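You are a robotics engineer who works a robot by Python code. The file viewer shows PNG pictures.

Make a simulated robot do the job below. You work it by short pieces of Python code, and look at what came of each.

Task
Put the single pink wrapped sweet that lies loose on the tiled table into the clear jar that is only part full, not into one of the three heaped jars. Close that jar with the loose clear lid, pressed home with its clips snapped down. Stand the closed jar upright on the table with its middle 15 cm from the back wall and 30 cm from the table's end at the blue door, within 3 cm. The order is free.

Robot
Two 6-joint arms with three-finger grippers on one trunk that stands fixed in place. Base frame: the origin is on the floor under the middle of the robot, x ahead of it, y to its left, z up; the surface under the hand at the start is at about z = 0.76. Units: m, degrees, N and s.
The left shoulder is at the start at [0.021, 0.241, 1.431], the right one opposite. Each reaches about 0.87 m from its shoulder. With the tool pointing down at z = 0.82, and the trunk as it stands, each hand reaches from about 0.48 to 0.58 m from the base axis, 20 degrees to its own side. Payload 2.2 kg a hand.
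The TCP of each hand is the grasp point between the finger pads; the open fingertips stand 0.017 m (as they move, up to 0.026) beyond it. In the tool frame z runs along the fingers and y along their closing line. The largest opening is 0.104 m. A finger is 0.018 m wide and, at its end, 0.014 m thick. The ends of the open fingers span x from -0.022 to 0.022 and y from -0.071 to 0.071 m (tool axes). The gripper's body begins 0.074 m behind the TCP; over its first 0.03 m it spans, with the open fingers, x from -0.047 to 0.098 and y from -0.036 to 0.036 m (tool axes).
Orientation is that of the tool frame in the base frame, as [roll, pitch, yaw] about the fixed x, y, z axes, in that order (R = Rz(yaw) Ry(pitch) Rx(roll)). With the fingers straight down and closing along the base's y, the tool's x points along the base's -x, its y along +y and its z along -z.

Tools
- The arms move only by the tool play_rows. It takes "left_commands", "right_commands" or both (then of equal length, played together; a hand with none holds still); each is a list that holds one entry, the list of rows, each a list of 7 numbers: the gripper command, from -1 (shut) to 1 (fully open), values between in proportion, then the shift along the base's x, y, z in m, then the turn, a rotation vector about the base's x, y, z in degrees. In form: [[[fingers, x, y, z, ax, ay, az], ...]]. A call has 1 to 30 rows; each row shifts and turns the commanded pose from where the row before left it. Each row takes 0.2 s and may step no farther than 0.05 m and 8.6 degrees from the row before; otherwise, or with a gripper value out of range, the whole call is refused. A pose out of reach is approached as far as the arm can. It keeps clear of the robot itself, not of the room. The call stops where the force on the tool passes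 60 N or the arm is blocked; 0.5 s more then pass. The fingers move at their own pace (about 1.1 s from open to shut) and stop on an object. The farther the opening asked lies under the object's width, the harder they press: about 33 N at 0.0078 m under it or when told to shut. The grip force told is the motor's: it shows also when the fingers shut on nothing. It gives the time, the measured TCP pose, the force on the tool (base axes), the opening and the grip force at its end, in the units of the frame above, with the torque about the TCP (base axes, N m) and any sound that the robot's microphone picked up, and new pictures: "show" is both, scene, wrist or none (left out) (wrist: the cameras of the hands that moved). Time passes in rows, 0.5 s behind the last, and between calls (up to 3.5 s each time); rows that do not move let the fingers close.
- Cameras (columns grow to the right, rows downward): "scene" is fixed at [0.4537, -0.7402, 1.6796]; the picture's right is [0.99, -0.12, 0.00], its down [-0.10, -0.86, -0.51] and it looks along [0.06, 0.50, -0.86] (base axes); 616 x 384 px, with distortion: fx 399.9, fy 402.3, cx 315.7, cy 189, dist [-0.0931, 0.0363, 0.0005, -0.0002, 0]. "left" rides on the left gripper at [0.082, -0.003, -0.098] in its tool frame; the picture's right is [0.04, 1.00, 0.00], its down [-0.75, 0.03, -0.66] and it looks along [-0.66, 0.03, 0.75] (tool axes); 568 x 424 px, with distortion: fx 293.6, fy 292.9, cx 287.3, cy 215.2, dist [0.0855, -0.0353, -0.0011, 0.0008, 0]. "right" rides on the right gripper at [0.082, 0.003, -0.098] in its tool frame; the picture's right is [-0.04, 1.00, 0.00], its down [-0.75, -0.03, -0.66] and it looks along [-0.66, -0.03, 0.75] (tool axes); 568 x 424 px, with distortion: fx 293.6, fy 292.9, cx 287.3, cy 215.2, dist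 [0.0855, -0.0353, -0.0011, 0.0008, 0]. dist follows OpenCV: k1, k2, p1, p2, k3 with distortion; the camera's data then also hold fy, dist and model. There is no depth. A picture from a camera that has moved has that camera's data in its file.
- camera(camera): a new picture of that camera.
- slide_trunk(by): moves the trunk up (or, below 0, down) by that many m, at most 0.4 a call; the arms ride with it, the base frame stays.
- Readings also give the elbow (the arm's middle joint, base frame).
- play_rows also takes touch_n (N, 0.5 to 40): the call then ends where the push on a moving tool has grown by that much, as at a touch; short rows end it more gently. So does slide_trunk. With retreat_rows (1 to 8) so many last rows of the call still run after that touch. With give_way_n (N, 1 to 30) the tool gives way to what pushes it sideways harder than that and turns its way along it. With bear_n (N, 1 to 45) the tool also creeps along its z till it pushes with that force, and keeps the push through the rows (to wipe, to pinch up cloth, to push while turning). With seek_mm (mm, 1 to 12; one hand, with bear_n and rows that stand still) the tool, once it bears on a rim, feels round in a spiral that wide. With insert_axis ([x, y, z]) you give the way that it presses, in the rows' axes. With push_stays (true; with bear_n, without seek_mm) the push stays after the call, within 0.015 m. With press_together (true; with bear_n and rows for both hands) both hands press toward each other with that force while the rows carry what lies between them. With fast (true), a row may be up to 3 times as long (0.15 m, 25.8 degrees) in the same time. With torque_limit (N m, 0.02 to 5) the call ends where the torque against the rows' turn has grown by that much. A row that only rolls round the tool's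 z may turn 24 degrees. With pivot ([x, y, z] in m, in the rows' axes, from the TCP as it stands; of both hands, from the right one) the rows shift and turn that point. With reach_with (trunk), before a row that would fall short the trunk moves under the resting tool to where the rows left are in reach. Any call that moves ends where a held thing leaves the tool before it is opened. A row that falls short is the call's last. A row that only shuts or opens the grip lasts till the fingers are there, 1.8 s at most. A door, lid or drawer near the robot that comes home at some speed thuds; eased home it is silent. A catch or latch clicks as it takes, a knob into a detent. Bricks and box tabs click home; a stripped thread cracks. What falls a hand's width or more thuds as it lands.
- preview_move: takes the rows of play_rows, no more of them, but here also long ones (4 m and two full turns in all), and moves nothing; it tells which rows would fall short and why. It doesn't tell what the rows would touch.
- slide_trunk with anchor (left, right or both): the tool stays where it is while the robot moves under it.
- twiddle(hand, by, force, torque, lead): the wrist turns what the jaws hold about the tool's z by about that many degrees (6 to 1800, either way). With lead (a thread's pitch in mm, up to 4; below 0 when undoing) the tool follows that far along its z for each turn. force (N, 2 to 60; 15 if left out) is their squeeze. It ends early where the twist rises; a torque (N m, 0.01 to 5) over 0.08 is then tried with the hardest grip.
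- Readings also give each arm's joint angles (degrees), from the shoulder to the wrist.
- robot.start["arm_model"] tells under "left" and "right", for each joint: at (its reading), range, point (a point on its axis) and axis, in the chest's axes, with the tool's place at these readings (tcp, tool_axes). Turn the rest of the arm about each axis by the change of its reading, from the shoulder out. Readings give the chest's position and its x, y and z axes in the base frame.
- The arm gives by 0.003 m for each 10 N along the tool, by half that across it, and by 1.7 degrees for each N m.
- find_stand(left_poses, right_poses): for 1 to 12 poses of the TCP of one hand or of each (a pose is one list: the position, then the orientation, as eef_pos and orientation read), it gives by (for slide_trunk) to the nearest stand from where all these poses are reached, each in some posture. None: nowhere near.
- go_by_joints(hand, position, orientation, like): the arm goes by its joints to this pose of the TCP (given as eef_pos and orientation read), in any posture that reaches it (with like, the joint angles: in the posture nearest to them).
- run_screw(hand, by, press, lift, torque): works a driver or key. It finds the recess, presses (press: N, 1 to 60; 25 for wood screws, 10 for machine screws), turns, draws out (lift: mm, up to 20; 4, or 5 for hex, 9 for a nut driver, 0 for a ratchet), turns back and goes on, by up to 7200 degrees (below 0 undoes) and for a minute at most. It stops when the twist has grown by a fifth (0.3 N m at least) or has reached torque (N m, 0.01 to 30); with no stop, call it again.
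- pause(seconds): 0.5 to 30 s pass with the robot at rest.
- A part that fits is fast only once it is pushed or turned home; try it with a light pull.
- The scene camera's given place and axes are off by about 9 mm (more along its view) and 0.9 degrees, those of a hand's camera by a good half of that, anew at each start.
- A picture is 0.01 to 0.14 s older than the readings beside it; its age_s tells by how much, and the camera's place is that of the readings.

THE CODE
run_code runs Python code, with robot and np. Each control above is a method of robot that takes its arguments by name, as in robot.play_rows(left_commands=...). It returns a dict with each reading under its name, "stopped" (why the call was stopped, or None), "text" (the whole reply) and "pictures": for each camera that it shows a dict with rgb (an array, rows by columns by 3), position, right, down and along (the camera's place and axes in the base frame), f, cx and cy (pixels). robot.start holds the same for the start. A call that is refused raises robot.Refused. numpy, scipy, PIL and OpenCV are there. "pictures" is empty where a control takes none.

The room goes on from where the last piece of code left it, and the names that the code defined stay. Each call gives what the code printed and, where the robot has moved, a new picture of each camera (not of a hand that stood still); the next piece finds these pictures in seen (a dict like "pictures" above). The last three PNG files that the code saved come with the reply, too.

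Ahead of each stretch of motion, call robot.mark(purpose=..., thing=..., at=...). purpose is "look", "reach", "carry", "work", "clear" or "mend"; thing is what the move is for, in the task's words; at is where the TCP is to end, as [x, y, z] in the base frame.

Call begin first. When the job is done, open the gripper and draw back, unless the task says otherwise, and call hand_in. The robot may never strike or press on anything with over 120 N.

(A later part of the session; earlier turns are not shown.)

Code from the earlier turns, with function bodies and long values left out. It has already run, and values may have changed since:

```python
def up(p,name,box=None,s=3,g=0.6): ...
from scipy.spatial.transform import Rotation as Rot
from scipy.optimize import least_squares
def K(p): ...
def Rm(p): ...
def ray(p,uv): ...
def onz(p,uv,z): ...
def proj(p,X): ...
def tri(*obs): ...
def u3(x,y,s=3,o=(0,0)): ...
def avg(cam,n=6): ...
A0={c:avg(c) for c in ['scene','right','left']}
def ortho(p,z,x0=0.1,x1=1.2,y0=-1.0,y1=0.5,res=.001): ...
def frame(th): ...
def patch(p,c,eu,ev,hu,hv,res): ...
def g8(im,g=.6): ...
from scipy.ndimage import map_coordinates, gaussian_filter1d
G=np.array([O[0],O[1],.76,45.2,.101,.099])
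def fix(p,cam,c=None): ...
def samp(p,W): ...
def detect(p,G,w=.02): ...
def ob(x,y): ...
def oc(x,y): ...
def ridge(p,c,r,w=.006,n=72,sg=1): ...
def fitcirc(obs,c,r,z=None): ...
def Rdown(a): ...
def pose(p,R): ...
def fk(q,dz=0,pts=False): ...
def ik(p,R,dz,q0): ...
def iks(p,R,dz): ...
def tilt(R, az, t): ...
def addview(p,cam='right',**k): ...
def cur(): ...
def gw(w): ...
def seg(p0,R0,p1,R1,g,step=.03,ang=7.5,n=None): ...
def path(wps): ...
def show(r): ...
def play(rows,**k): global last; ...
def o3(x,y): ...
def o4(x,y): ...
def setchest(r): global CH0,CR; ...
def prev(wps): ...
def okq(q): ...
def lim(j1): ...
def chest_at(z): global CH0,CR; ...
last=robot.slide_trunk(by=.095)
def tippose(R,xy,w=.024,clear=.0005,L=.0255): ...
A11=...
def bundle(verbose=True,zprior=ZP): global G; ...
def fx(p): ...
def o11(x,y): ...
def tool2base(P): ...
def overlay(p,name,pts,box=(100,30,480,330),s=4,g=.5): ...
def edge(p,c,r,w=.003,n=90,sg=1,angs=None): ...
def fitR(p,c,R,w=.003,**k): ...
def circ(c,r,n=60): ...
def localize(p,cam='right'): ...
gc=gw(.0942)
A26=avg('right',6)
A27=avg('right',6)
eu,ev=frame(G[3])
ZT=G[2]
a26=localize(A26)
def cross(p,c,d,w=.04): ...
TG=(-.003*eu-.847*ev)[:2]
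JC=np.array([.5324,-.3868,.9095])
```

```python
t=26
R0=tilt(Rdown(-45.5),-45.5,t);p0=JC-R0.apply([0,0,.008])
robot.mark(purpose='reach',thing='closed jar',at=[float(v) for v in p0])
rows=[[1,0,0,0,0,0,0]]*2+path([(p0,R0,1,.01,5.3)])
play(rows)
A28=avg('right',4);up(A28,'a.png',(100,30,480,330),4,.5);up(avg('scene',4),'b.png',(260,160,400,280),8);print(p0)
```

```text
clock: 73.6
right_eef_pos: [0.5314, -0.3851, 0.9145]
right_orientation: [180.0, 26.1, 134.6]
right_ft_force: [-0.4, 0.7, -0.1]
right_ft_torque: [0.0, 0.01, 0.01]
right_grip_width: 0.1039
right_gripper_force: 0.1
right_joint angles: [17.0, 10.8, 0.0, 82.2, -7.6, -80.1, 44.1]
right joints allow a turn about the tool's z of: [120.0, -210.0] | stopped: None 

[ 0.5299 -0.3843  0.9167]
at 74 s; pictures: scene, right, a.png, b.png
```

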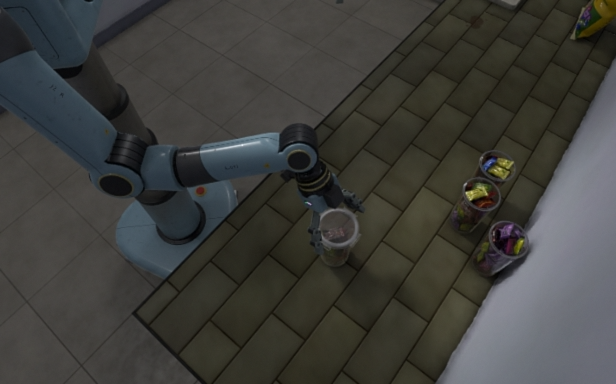

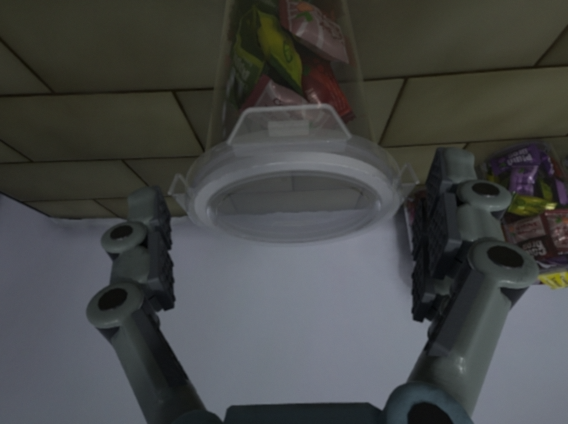

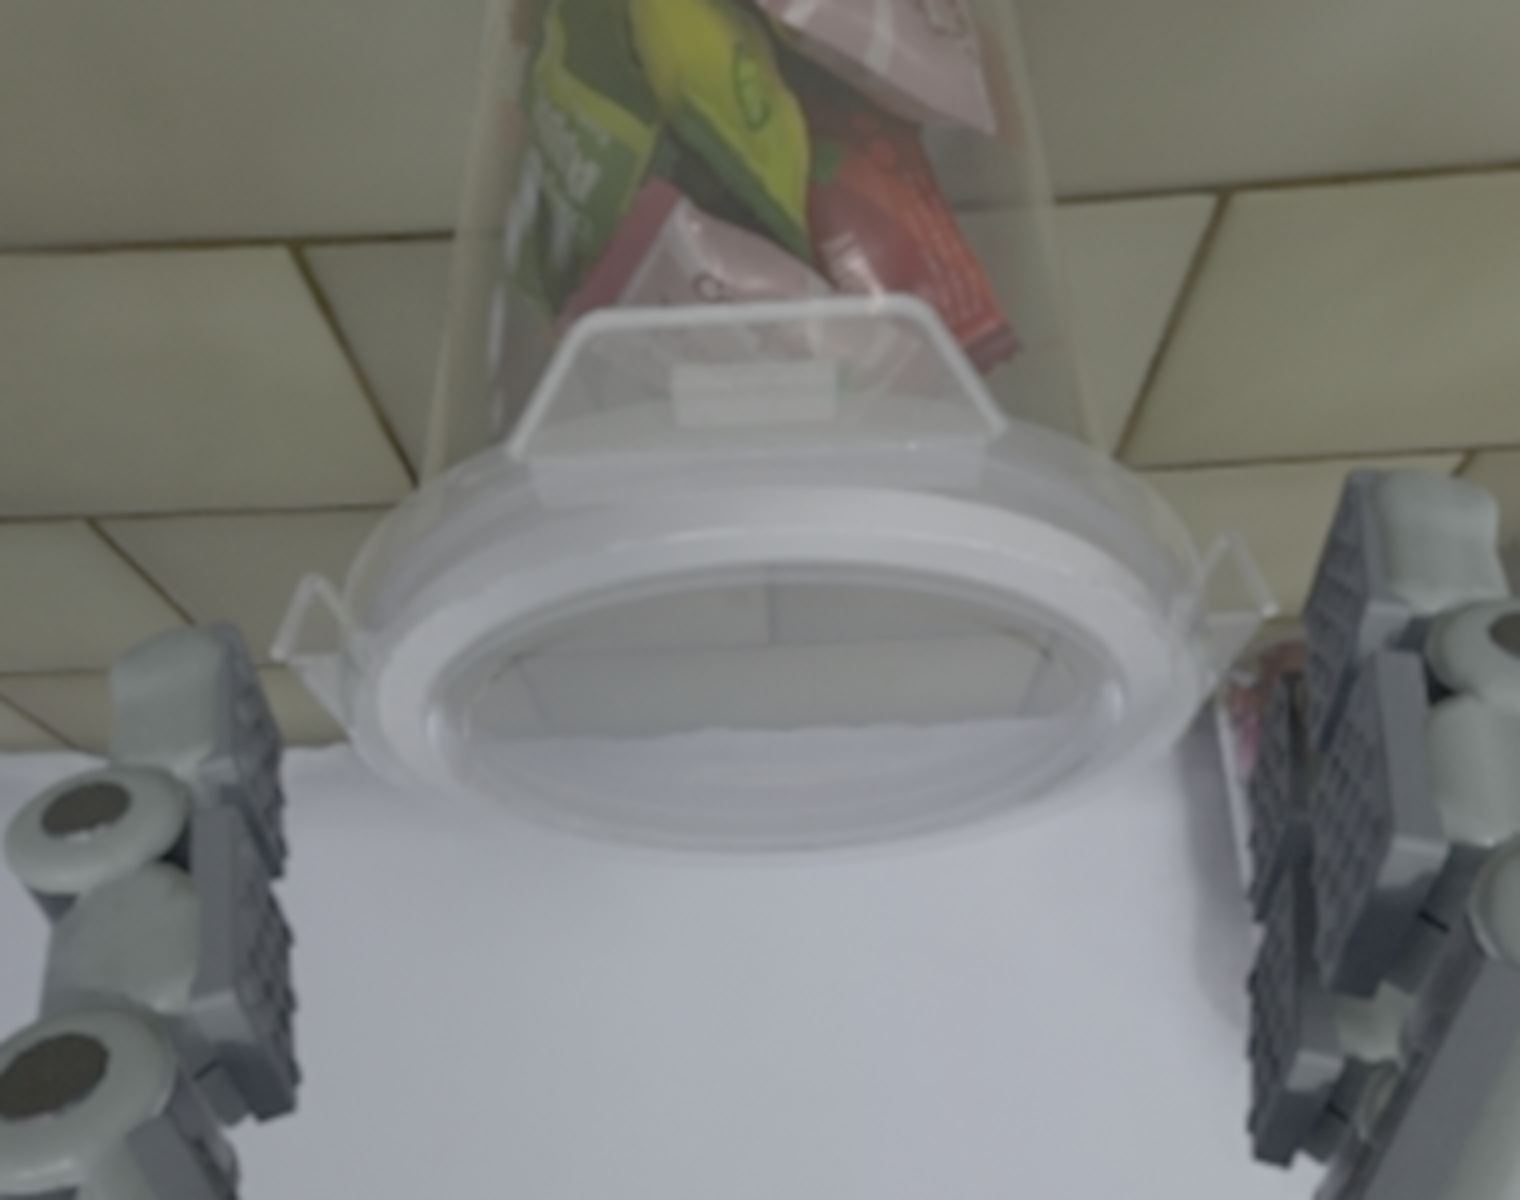

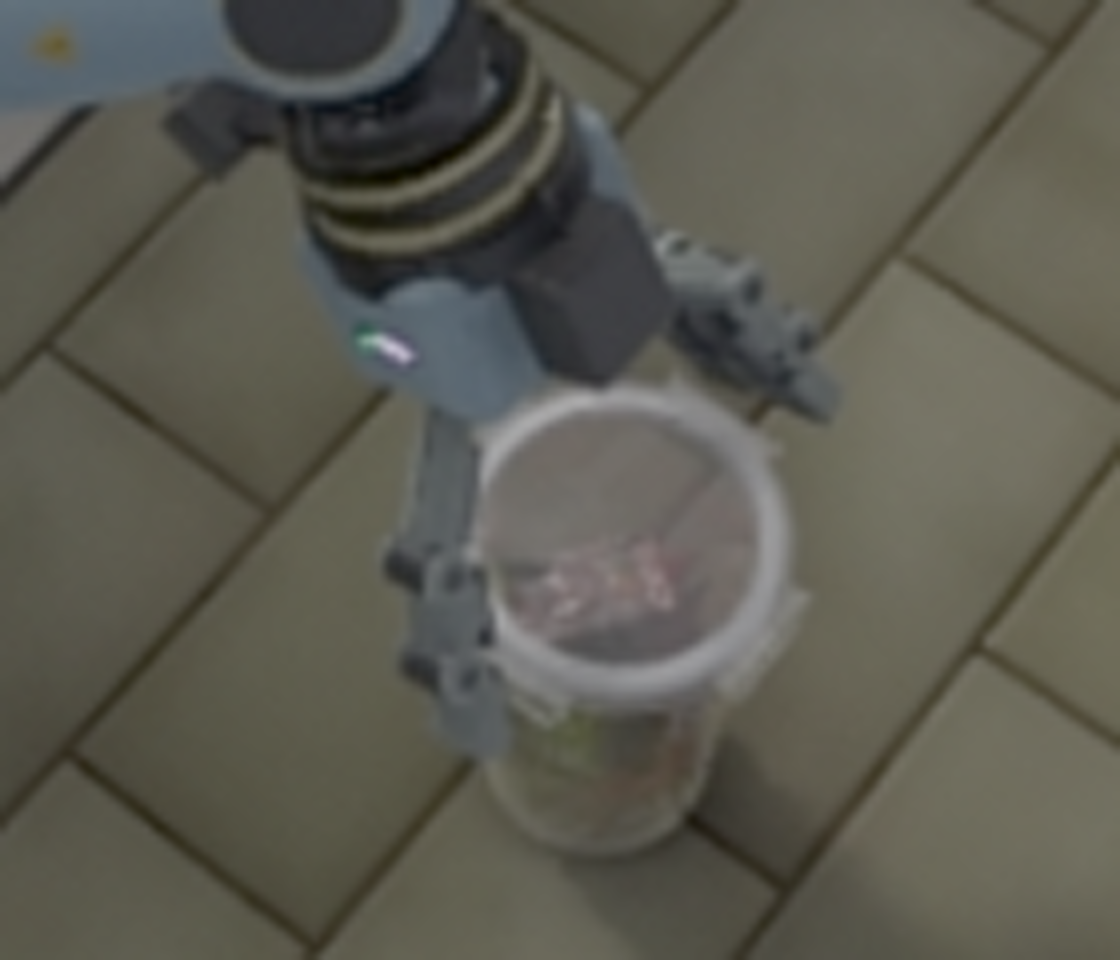

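```python
g=gw(.0885)
play([[gw(.099),0,0,.0012,0,0,0],[gw(.095),0,0,0,0,0,0]]+[[g,0,0,0,0,0,0]]*3)
pg,Rg=cur()
if last['right_gripper_force']>8:
    robot.mark(purpose='carry',thing='closed jar',at=[.596,-.598,float(pg[2])])
    play([[g,0,0,.003,0,0,0],[g,0,0,.005,0,0,0],[g,0,0,.005,0,0,0]])
A29=avg('right',4);up(A29,'a.png',(100,30,480,330),4,.5);S29=avg('scene',4);up(S29,'b.png',(260,160,400,280),8)
```

```text
clock: 75.0
right_eef_pos: [0.5306, -0.3845, 0.9162]
right_orientation: [-180.0, 26.0, 134.6]
right_ft_force: [-0.9, -0.2, 1.1]
right_mean force: [-0.08, -0.02, 1.12]
right_ft_torque: [-0.02, -0.02, -0.02]
right_grip_width: 0.0944
right_gripper_force: 19.6
right_joint angles: [17.0, 10.6, 0.0, 82.5, -7.7, -80.4, 44.1]
right joints allow a turn about the tool's z of: [120.0, -210.0] | stopped: None 

clock: 76.1
right_eef_pos: [0.5317, -0.3845, 0.929]
right_orientation: [-180.0, 26.0, 134.6]
right_ft_force: [0.2, -0.2, -2.1]
right_ft_torque: [0.01, -0.01, 0.02]
right_grip_width: 0.0944
right_gripper_force: 19.7
right_joint angles: [17.2, 11.1, 0.0, 84.4, -7.2, -82.5, 43.7]
right joints allow a turn about the tool's z of: [120.0, -210.0] | stopped: None
at 76 s; pictures: scene, right, a.png, b.png
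```

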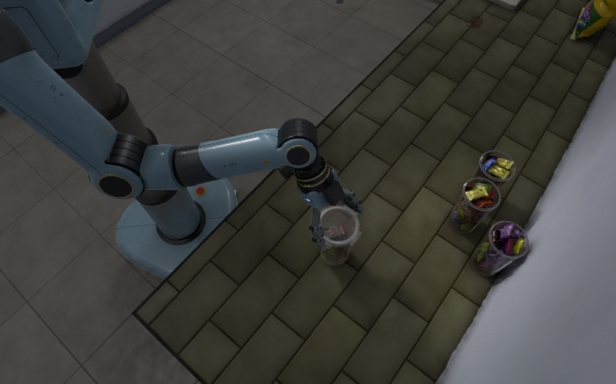

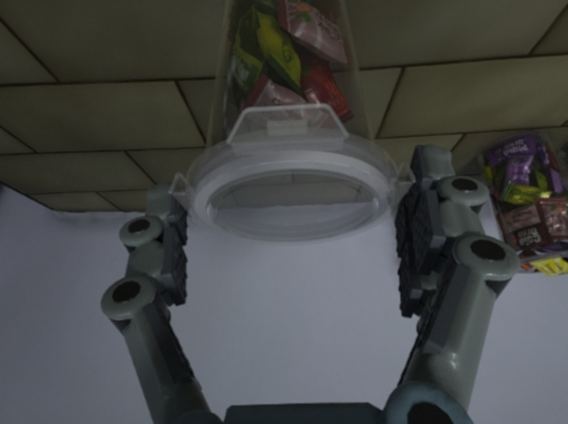

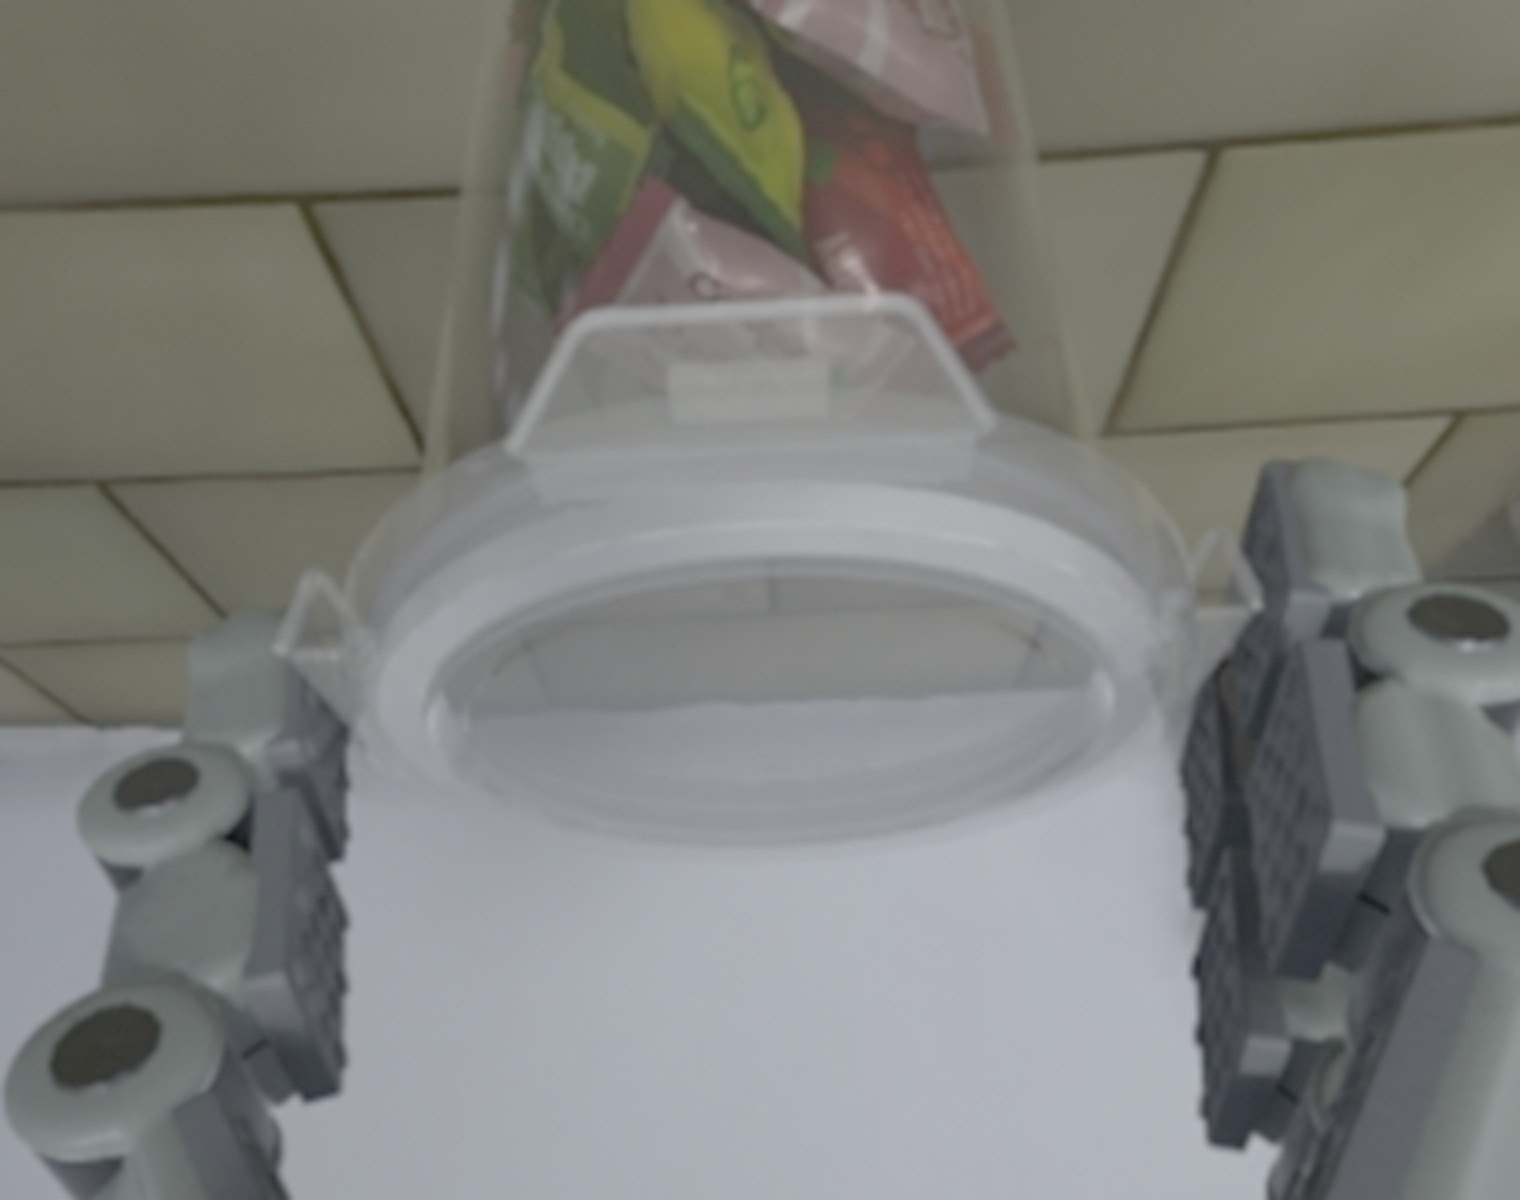

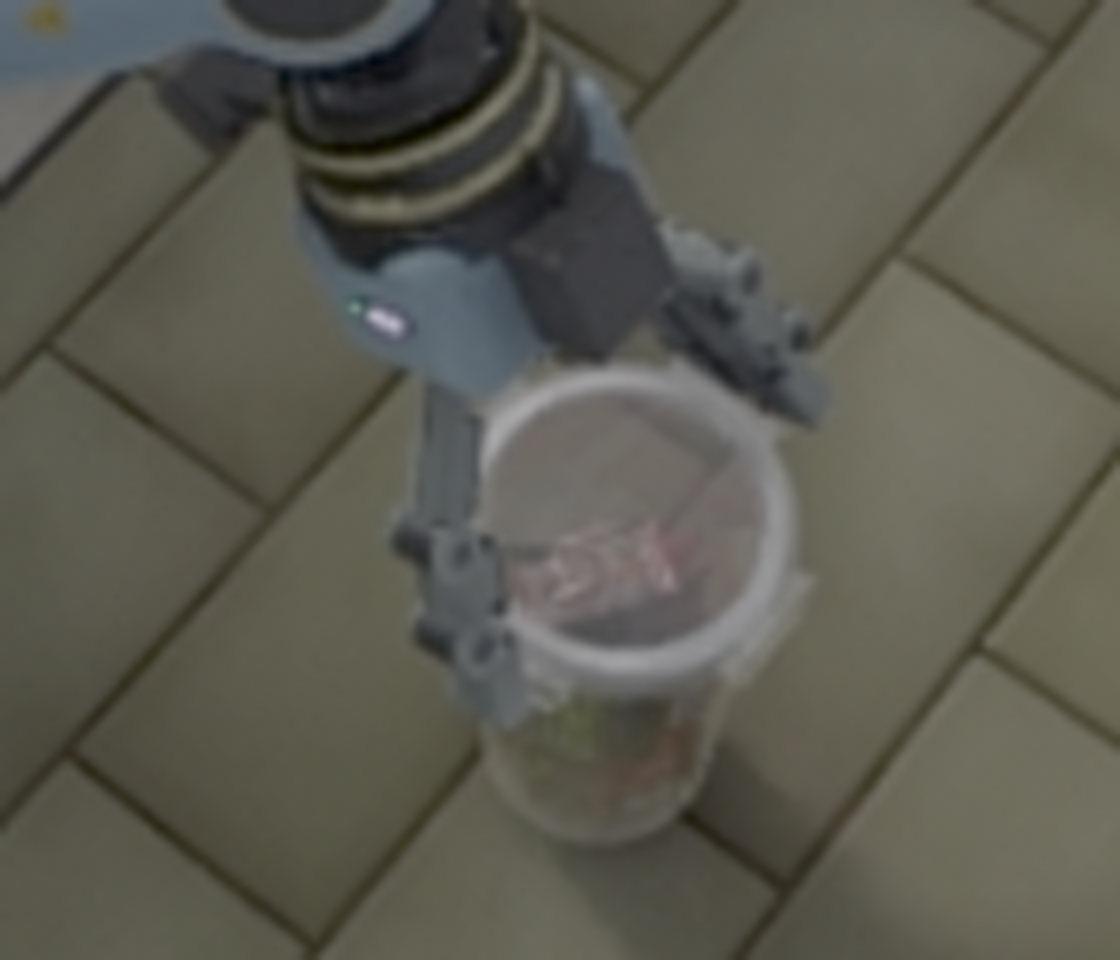

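```python
R1=tilt(Rdown(-35),-35,26);p1=np.r_[TG,JC[2]]-R1.apply([0,0,.008]);p,R=cur()
W=[(p+.08*(p1-p)+[0,0,.005],None,g,.01),(p+.92*(p1-p)+[0,0,.015],R1,g,.018),(p1+[0,0,.008],R1,g,.008)]
t=prev(W+[(p1-[0,0,.005],R1,g,.003)]);print(t)
if 'short' not in t:
    play(path(W))
    if last['stopped'] is None: play([[g,0,0,-.002,0,0,0]]*2+[[g,0,0,-.001,0,0,0]]*9,touch_n=3)
A30=avg('right',4);up(A30,'a.png',s=2,g=.5);S30=avg('scene',4)
overlay(fix(S30,'scene'),'b.png',np.r_[circ([*TG,.9135],.04,24),circ([*TG,ZT],.035,24)],(280,244,460,384),7,.6)
```

```text
every row is in reach
clock: 79.3
right_eef_pos: [0.593, -0.5909, 0.9275]
right_orientation: [179.5, 25.9, 144.6]
right_ft_force: [-0.8, 0.8, 0.0]
right_ft_torque: [0.01, 0.04, 0.0]
right_grip_width: 0.0871
right_gripper_force: 0.0
right_joint angles: [39.3, 29.3, 0.0, 39.5, 16.4, -57.7, 15.0]
right joints allow a turn about the tool's z of: [150.0, -180.0]
stopped in row 15 (right hand): the held thing left the tool; the commanded pose is now the measured one | stopped: stopped in row 15 (right hand): the held thing left the tool; the commanded pose is now the measured one
at 79 s; pictures: scene, right, a.png, b.png
```

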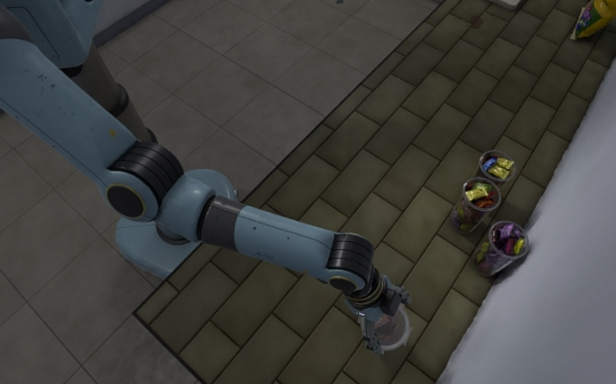

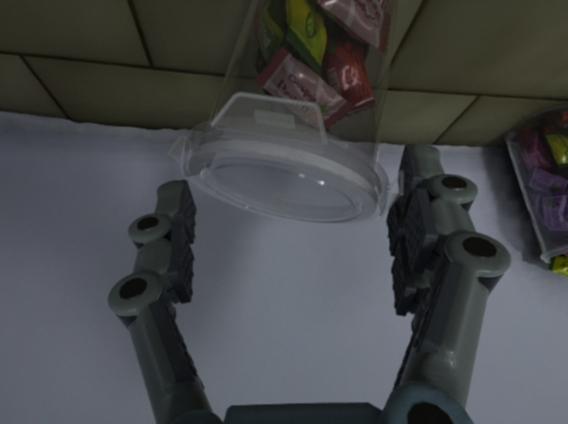

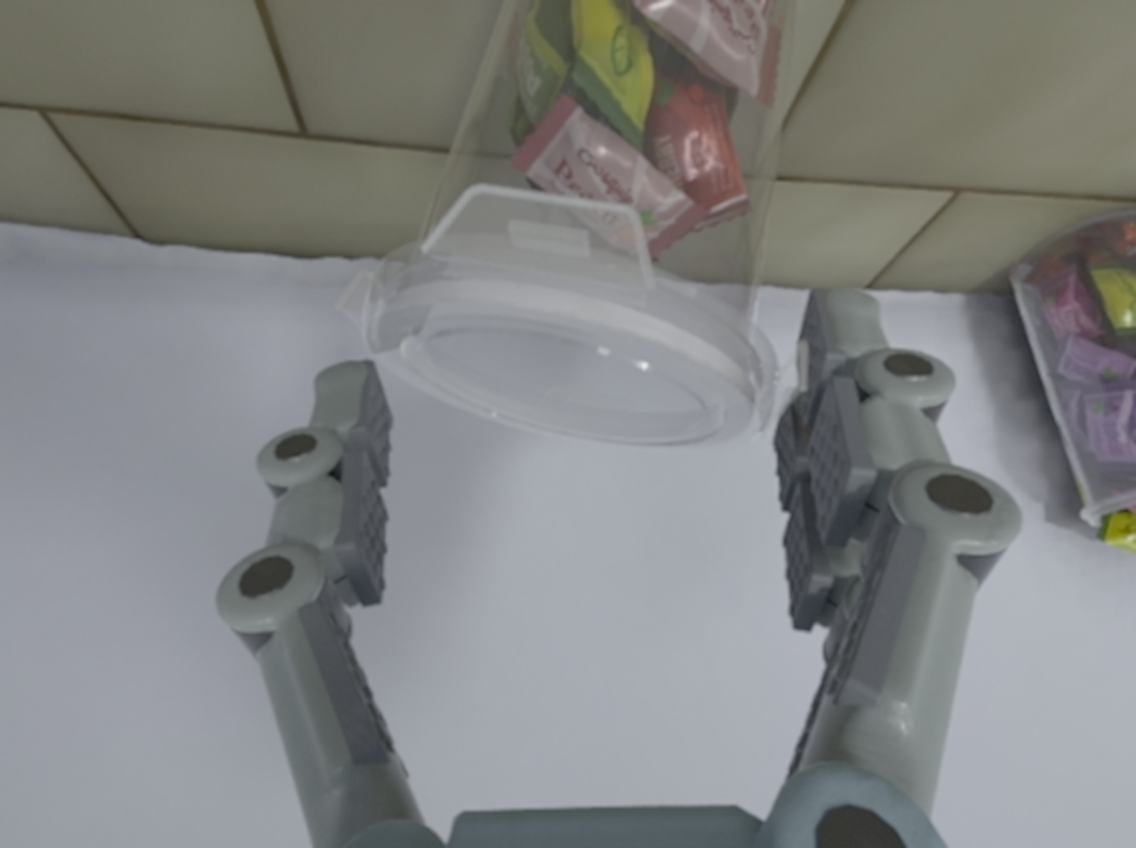

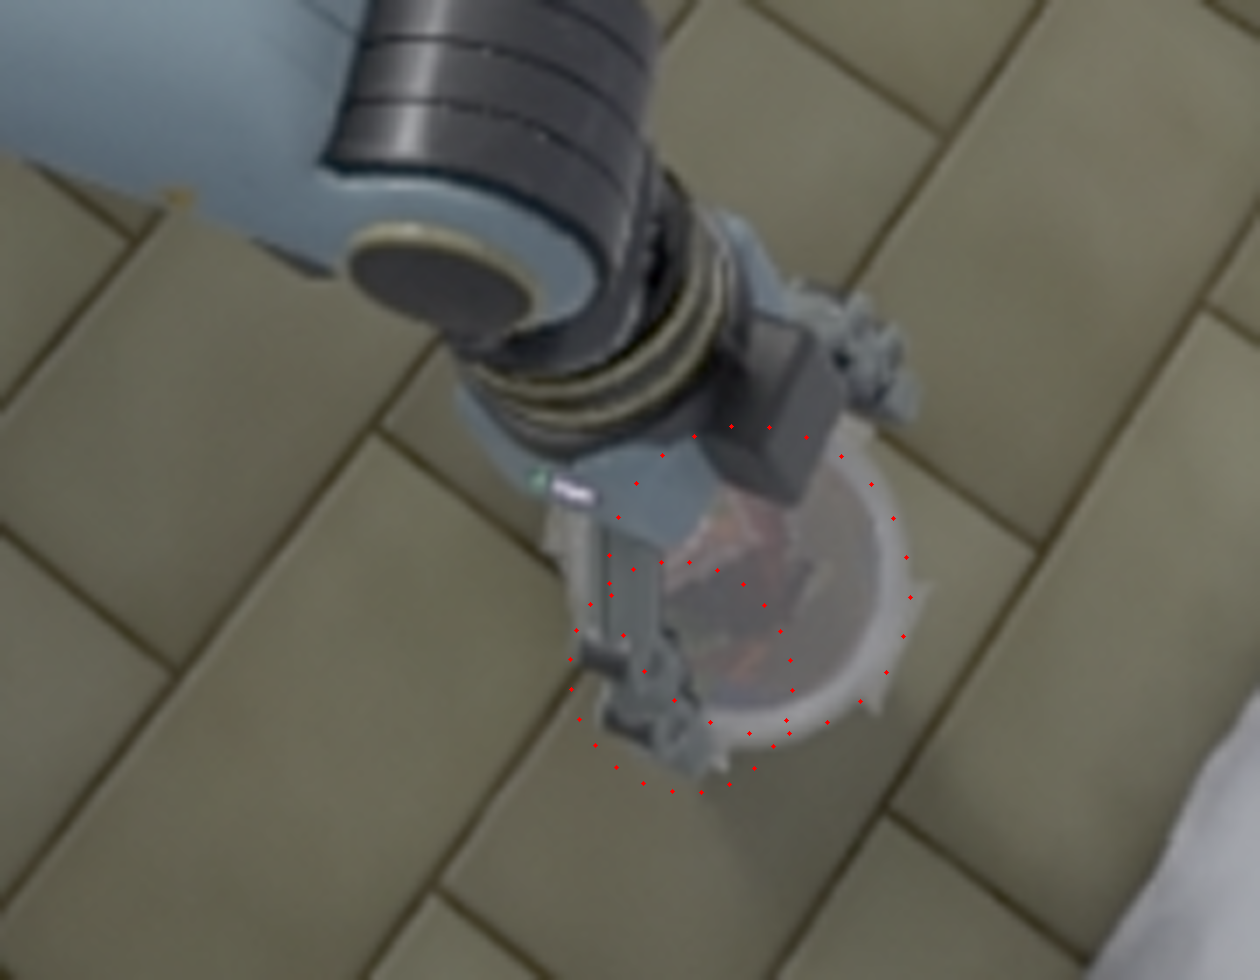

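```python
r=robot.camera(camera='right');print(r['text'])
A31=avg('right',8);S31=avg('scene',8)
up(A31,'a.png',(100,0,480,300),4,.7)
up(S31,'b.png',(330,274,440,384),10,.6)
print(np.abs(A31['rgb']-A30['rgb']).mean())
```

```text
taken
2.4607511667884667
at 79 s; pictures: a.png, b.png
```

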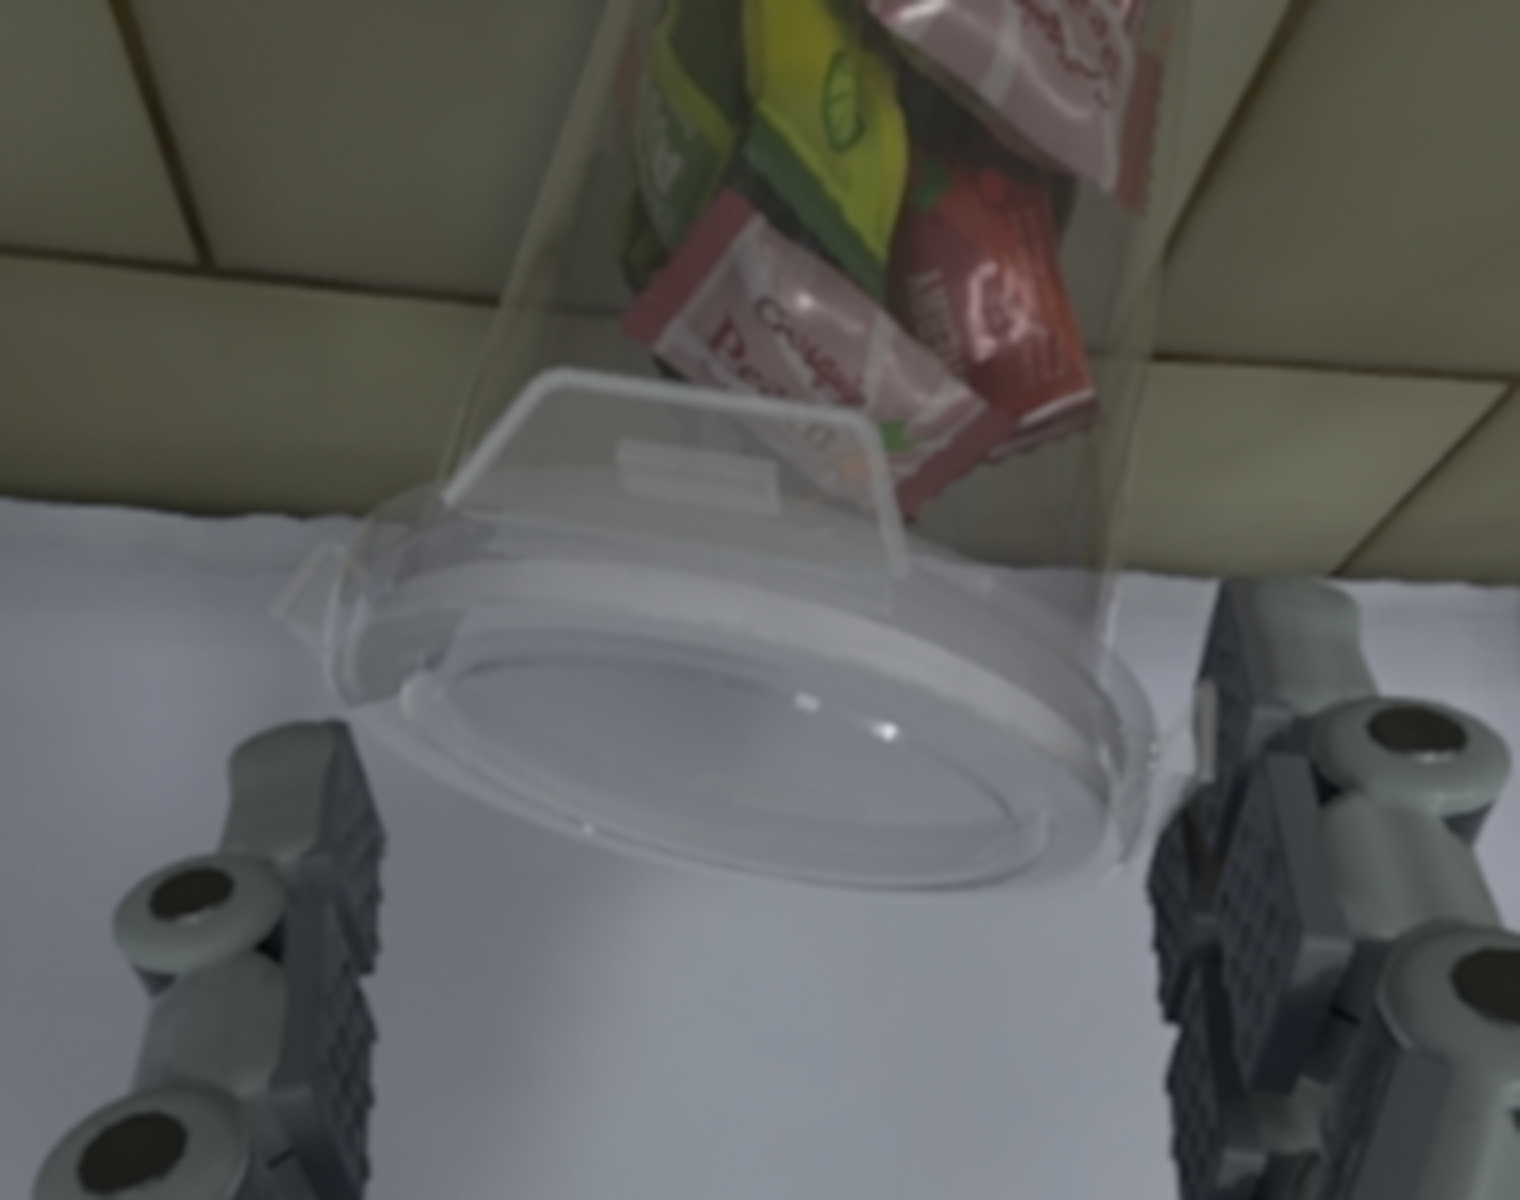

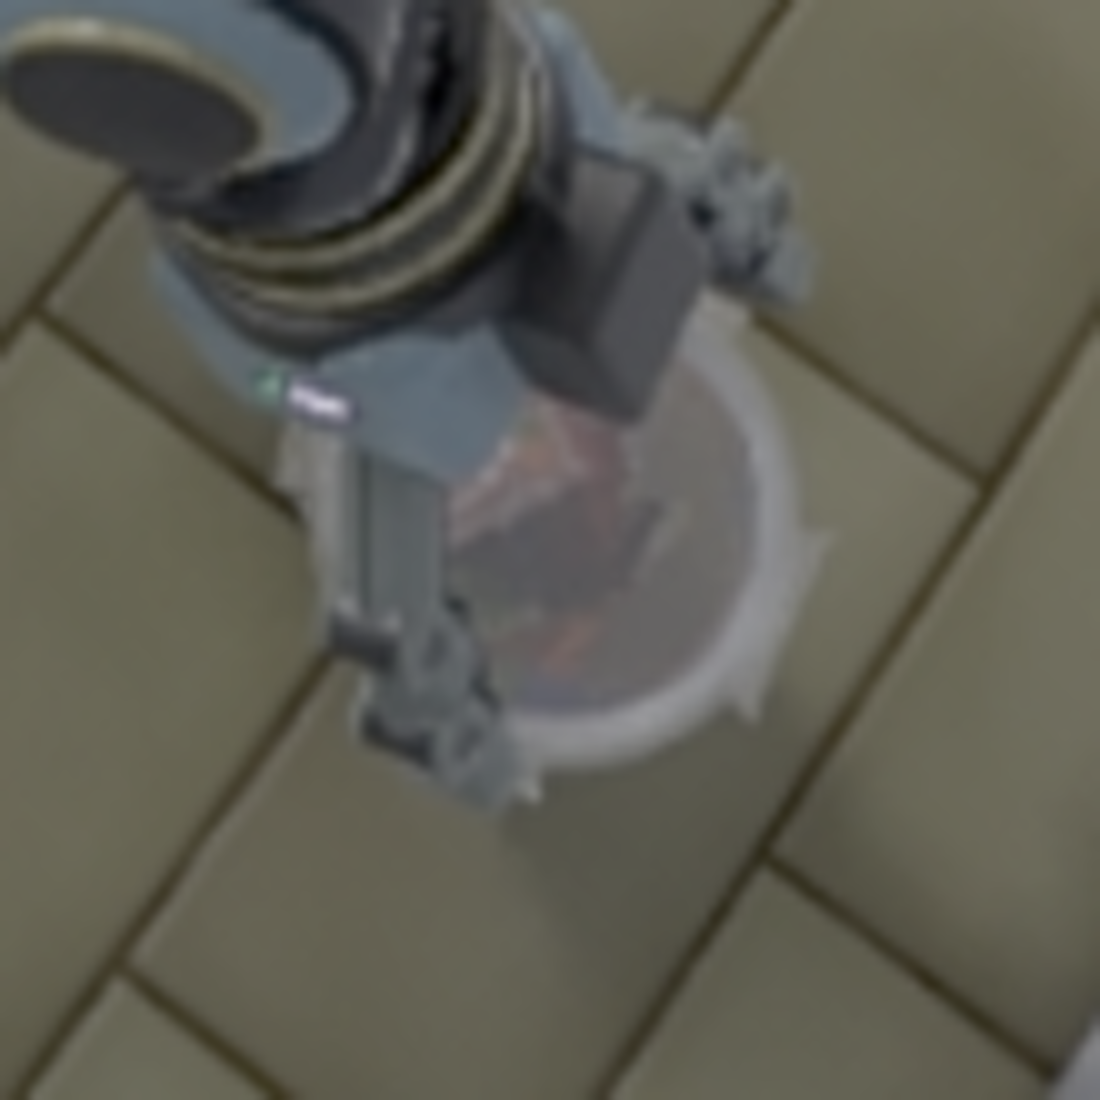

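```python
a31=localize(A31);s31=fix(S31,'scene');a28=localize(A28)
h,tp=.149,.1365;rh=.048
MP=np.array([[-rh,-.0195,h],[-rh,.0195,h],[-rh,-.0145,tp],[-rh,.0145,tp],[-.0195,-rh,h],[-.0145,-rh,tp],[-.0195,rh,h],[-.0145,rh,tp]])
MS=np.array([[rh,.0195,h],[rh,-.0195,h],[.0195,-rh,h],[.0195,rh,h],[-rh,-.0195,h]])
def fitjar(obs,x0):
    def res(x):
        R=Rot.from_rotvec(x[3:]);return np.concatenate([(proj(p,x[:3]+R.apply(M))-uv).ravel() for p,M,uv in obs])
    s=least_squares(res,x0,loss='soft_l1',x_scale=.01);R=Rot.from_rotvec(s.x[3:]);z=R.apply([0,0,1])
    print('base',s.x[:3],'top',s.x[:3]+h*z,'tilt',np.degrees(np.arccos(z[2])),'az',np.degrees(np.arctan2(z[1],z[0])),'yaw',np.degrees(s.x[5]),'res',s.fun.round(1));return s.x[:3],R
uv28=np.array([u3(*v,4,(100,30)) for v in [(512,456),(1003,432),(583,312),(915,294),(275,658),(312,575),(1275,612),(1227,535)]])
fitjar([(a28,MP,uv28)],np.r_[JC[:2],ZT,0,0,-.79])
uv31=np.array([u3(*v,4,(100,0)) for v in [(445,502),(905,575),(548,368),(875,412),(272,612),(325,542),(1208,780),(1205,680)]])
uvs=np.array([u3(*v,10,(330,274)) for v in [(832,535),(755,722),(540,800),(750,325),(278,490)]])
B,RJ=fitjar([(a31,MP,uv31),(s31,MS,uvs)],np.r_[TG,ZT,0,0,-.6])
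z=RJ.apply([0,0,1]);dh=np.r_[z[:2],0]/np.linalg.norm(z[:2]);th=np.arccos(z[2])
# base radius from the first hand picture
pts=onz(fx(A11),[o11(*v) for v in [(755,10),(700,22),(810,22)]],ZT+.002);print('base r',np.linalg.norm(pts[:,:2]-[.533,-.3844],axis=1))
rb=.033;piv=B+rb*(dh*np.cos(th)-np.array([0,0,1])*np.sin(th));UP=piv-rb*dh
print('pivot',piv,'upright centre',UP,'u,v',UP@eu,UP@ev,'off',UP[:2]-TG)
p,R=cur();print('corners in tool frame\n',R.inv().apply(B+RJ.apply(np.r_[MP[4:],MS[2:4]])-p))
print('top travel in tool frame',R.inv().apply(UP+[0,0,h]-(B+h*z)),UP+[0,0,h]-(B+h*z))
```

```text
loc 11 [-0.3  1.1  0.1 -1.8 -2.3  1.1]
loc 21 [-0.3  0.2 -0.  -1.2 -1.3  1.4]
base [ 0.5379 -0.3933  0.7619] top [ 0.5329 -0.388   0.9107] tilt 2.809810006967037 az 133.2044526343933 yaw -45.098636215164916 res [-3.  -0.8  3.5 -1.1 -2.9  3.2  5.   3.   0.4 -0.7  0.2  0.4 -1.1 -0.1  0.1 -0.1]
base [ 0.6034 -0.5556  0.7704] top [ 0.5948 -0.5965  0.9134] tilt 16.30472292549778 az -101.88589447136447 yaw -32.61856386890587 res [-3.9 -1.6  2.7 -0.5 -4.1  1.   2.   2.5 -0.5  0.5  0.8 -1.1 -1.1 -0.7  0.2  0.2  1.  -0.9  0.2  0.2  1.3  0.1  1.3 -1.   0.8  0.1]
base r [0.0348 0.0349 0.0345]
pivot [ 0.5969 -0.5866  0.7611] upright centre [ 0.6037 -0.5543  0.7611] u,v 0.03299326572998091 -0.8189062292298429 off [0.0055 0.0453]
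corners in tool frame
 [[ 0.0227 -0.0511  0.016 ]
 [ 0.0249 -0.0477  0.0289]
 [ 0.0143  0.0417 -0.007 ]
 [ 0.0165  0.0451  0.0058]
 [-0.0105 -0.049   0.0365]
 [-0.0189  0.0438  0.0134]]
top travel in tool frame [ 0.0169  0.0396 -0.0042] [ 0.0089  0.0422 -0.0033]
at 79 s; pictures: none, as the robot has not moved
```

```python
a27=localize(A27)
uv27=np.array([u3(*v,4,(100,30)) for v in [(533,283),(958,256),(606,224),(880,205),(300,587),(345,565),(1238,535),(1192,515)]])
def model(m):
    rh,wh,h,rt,wt,tp=m
    return np.array([[-rh,-wh,h],[-rh,wh,h],[-rt,-wt,tp],[-rt,wt,tp],[-wh,-rh,h],[-wt,-rt,tp],[-wh,rh,h],[-wt,rt,tp]]),np.array([[rh,wh,h],[rh,-wh,h],[wh,-rh,h],[wh,rh,h],[-rh,-wh,h]])
def res(x):
    M,_=model(x[:6]);X=np.r_[x[6:8],ZT]+Rot.from_rotvec([0,0,x[8]]).apply(M)
    return np.r_[(proj(a28,X+x[9:12])-uv28).ravel(),(proj(a27,X)-uv27).ravel(),(x[6:8]-JC[:2])/.0007,x[9:12]/.001]
s=least_squares(res,np.r_[.048,.0195,.149,.048,.0145,.1365,JC[:2],-.79,0,0,0],x_scale=.01);print(s.x,s.fun.round(1))
MP,MS=model(s.x[:6]);h=s.x[2]
B,RJ=fitjar([(a31,MP,uv31),(s31,MS,uvs)],np.r_[TG,ZT,0,0,-.6])
z=RJ.apply([0,0,1]);dh=np.r_[z[:2],0]/np.linalg.norm(z[:2]);th=np.arccos(z[2])
rb=.034;piv=B+rb*(dh*np.cos(th)-np.array([0,0,1])*np.sin(th));UP=piv-rb*dh
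print('pivot',piv,'upright centre',UP,'off',UP[:2]-TG)
p,R=cur();print('corners in tool frame\n',R.inv().apply(B+RJ.apply(np.r_[MP[4:],MS[2:4]])-p))
```

```text
loc 27 [-0.5 -0.3  0.  -3.7 -0.9  1.8]
[ 0.0482  0.0183  0.1489  0.0484  0.0128  0.136   0.5318 -0.3875 -0.7831  0.0003  0.0004 -0.0003] [-0.8  0.4  0.   0.2  0.6  0.6  0.   0.7  0.  -0.3 -0.5 -0.7 -0.5  0.1  1.1 -1.6  0.3 -0.5 -0.1 -0.7  0.5  0.  -0.   0.2  0.3  0.4 -0.   0.2 -0.1
  0.   0.1  0.4 -0.9 -1.   0.3  0.4 -0.3]
base [ 0.5995 -0.5544  0.7702] top [ 0.5944 -0.5962  0.9131] tilt 16.40513272399815 az -96.94711609589525 yaw -33.19616228514548 res [-0.1 -0.2  0.3 -0.1  0.9 -0.  -1.8  0.2 -0.7  1.4  0.2 -1.1 -0.8 -0.2  0.6  0.1  0.3 -0.  -0.1 -0.3 -0.  -0.3  0.6 -1.2  0.7 -1.1]
pivot [ 0.5955 -0.5868  0.7606] upright centre [ 0.5996 -0.5531  0.7606] off [0.0014 0.0466]
corners in tool frame
 [[ 0.0224 -0.0512  0.0157]
 [ 0.0248 -0.0481  0.0292]
 [ 0.0132  0.0423 -0.0061]
 [ 0.0156  0.0459  0.0072]
 [-0.0081 -0.0495  0.0357]
 [-0.0173  0.0439  0.0138]]
at 79 s; pictures: none, as the robot has not moved
```

```python
R2=tilt(Rdown(-34),-34,26);p2=np.r_[UP[:2],.9095]-R2.apply([0,0,.009]);p,R=cur()
robot.mark(purpose='mend',thing='closed jar',at=[float(v) for v in p2])
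rows=[[gw(w),0,0,0,0,0,0] for w in (.092,.096,.100)]+seg(p,R,p2,R2,1,n=14)
t=robot.preview_move(right_commands=[rows])['text'];print(t)
if 'short' not in t: play(rows)
A32=avg('right',6);S32=avg('scene',6)
up(A32,'a.png',(100,0,480,300),4,.7)
up(S32,'b.png',(330,254,440,364),10,.6)
```

```text
every row is in reach
clock: 84.1
right_eef_pos: [0.5958, -0.5496, 0.9191]
right_orientation: [-179.8, 26.0, 145.8]
right_ft_force: [-0.4, 0.1, 0.1]
right_ft_torque: [-0.01, 0.03, -0.03]
right_grip_width: 0.1037
right_gripper_force: 0.2
right_joint angles: [35.6, 26.1, 0.0, 46.5, 12.7, -60.3, 19.1]
right joints allow a turn about the tool's z of: [150.0, -190.0] | stopped: None
at 84 s; pictures: scene, right, a.png, b.png
```

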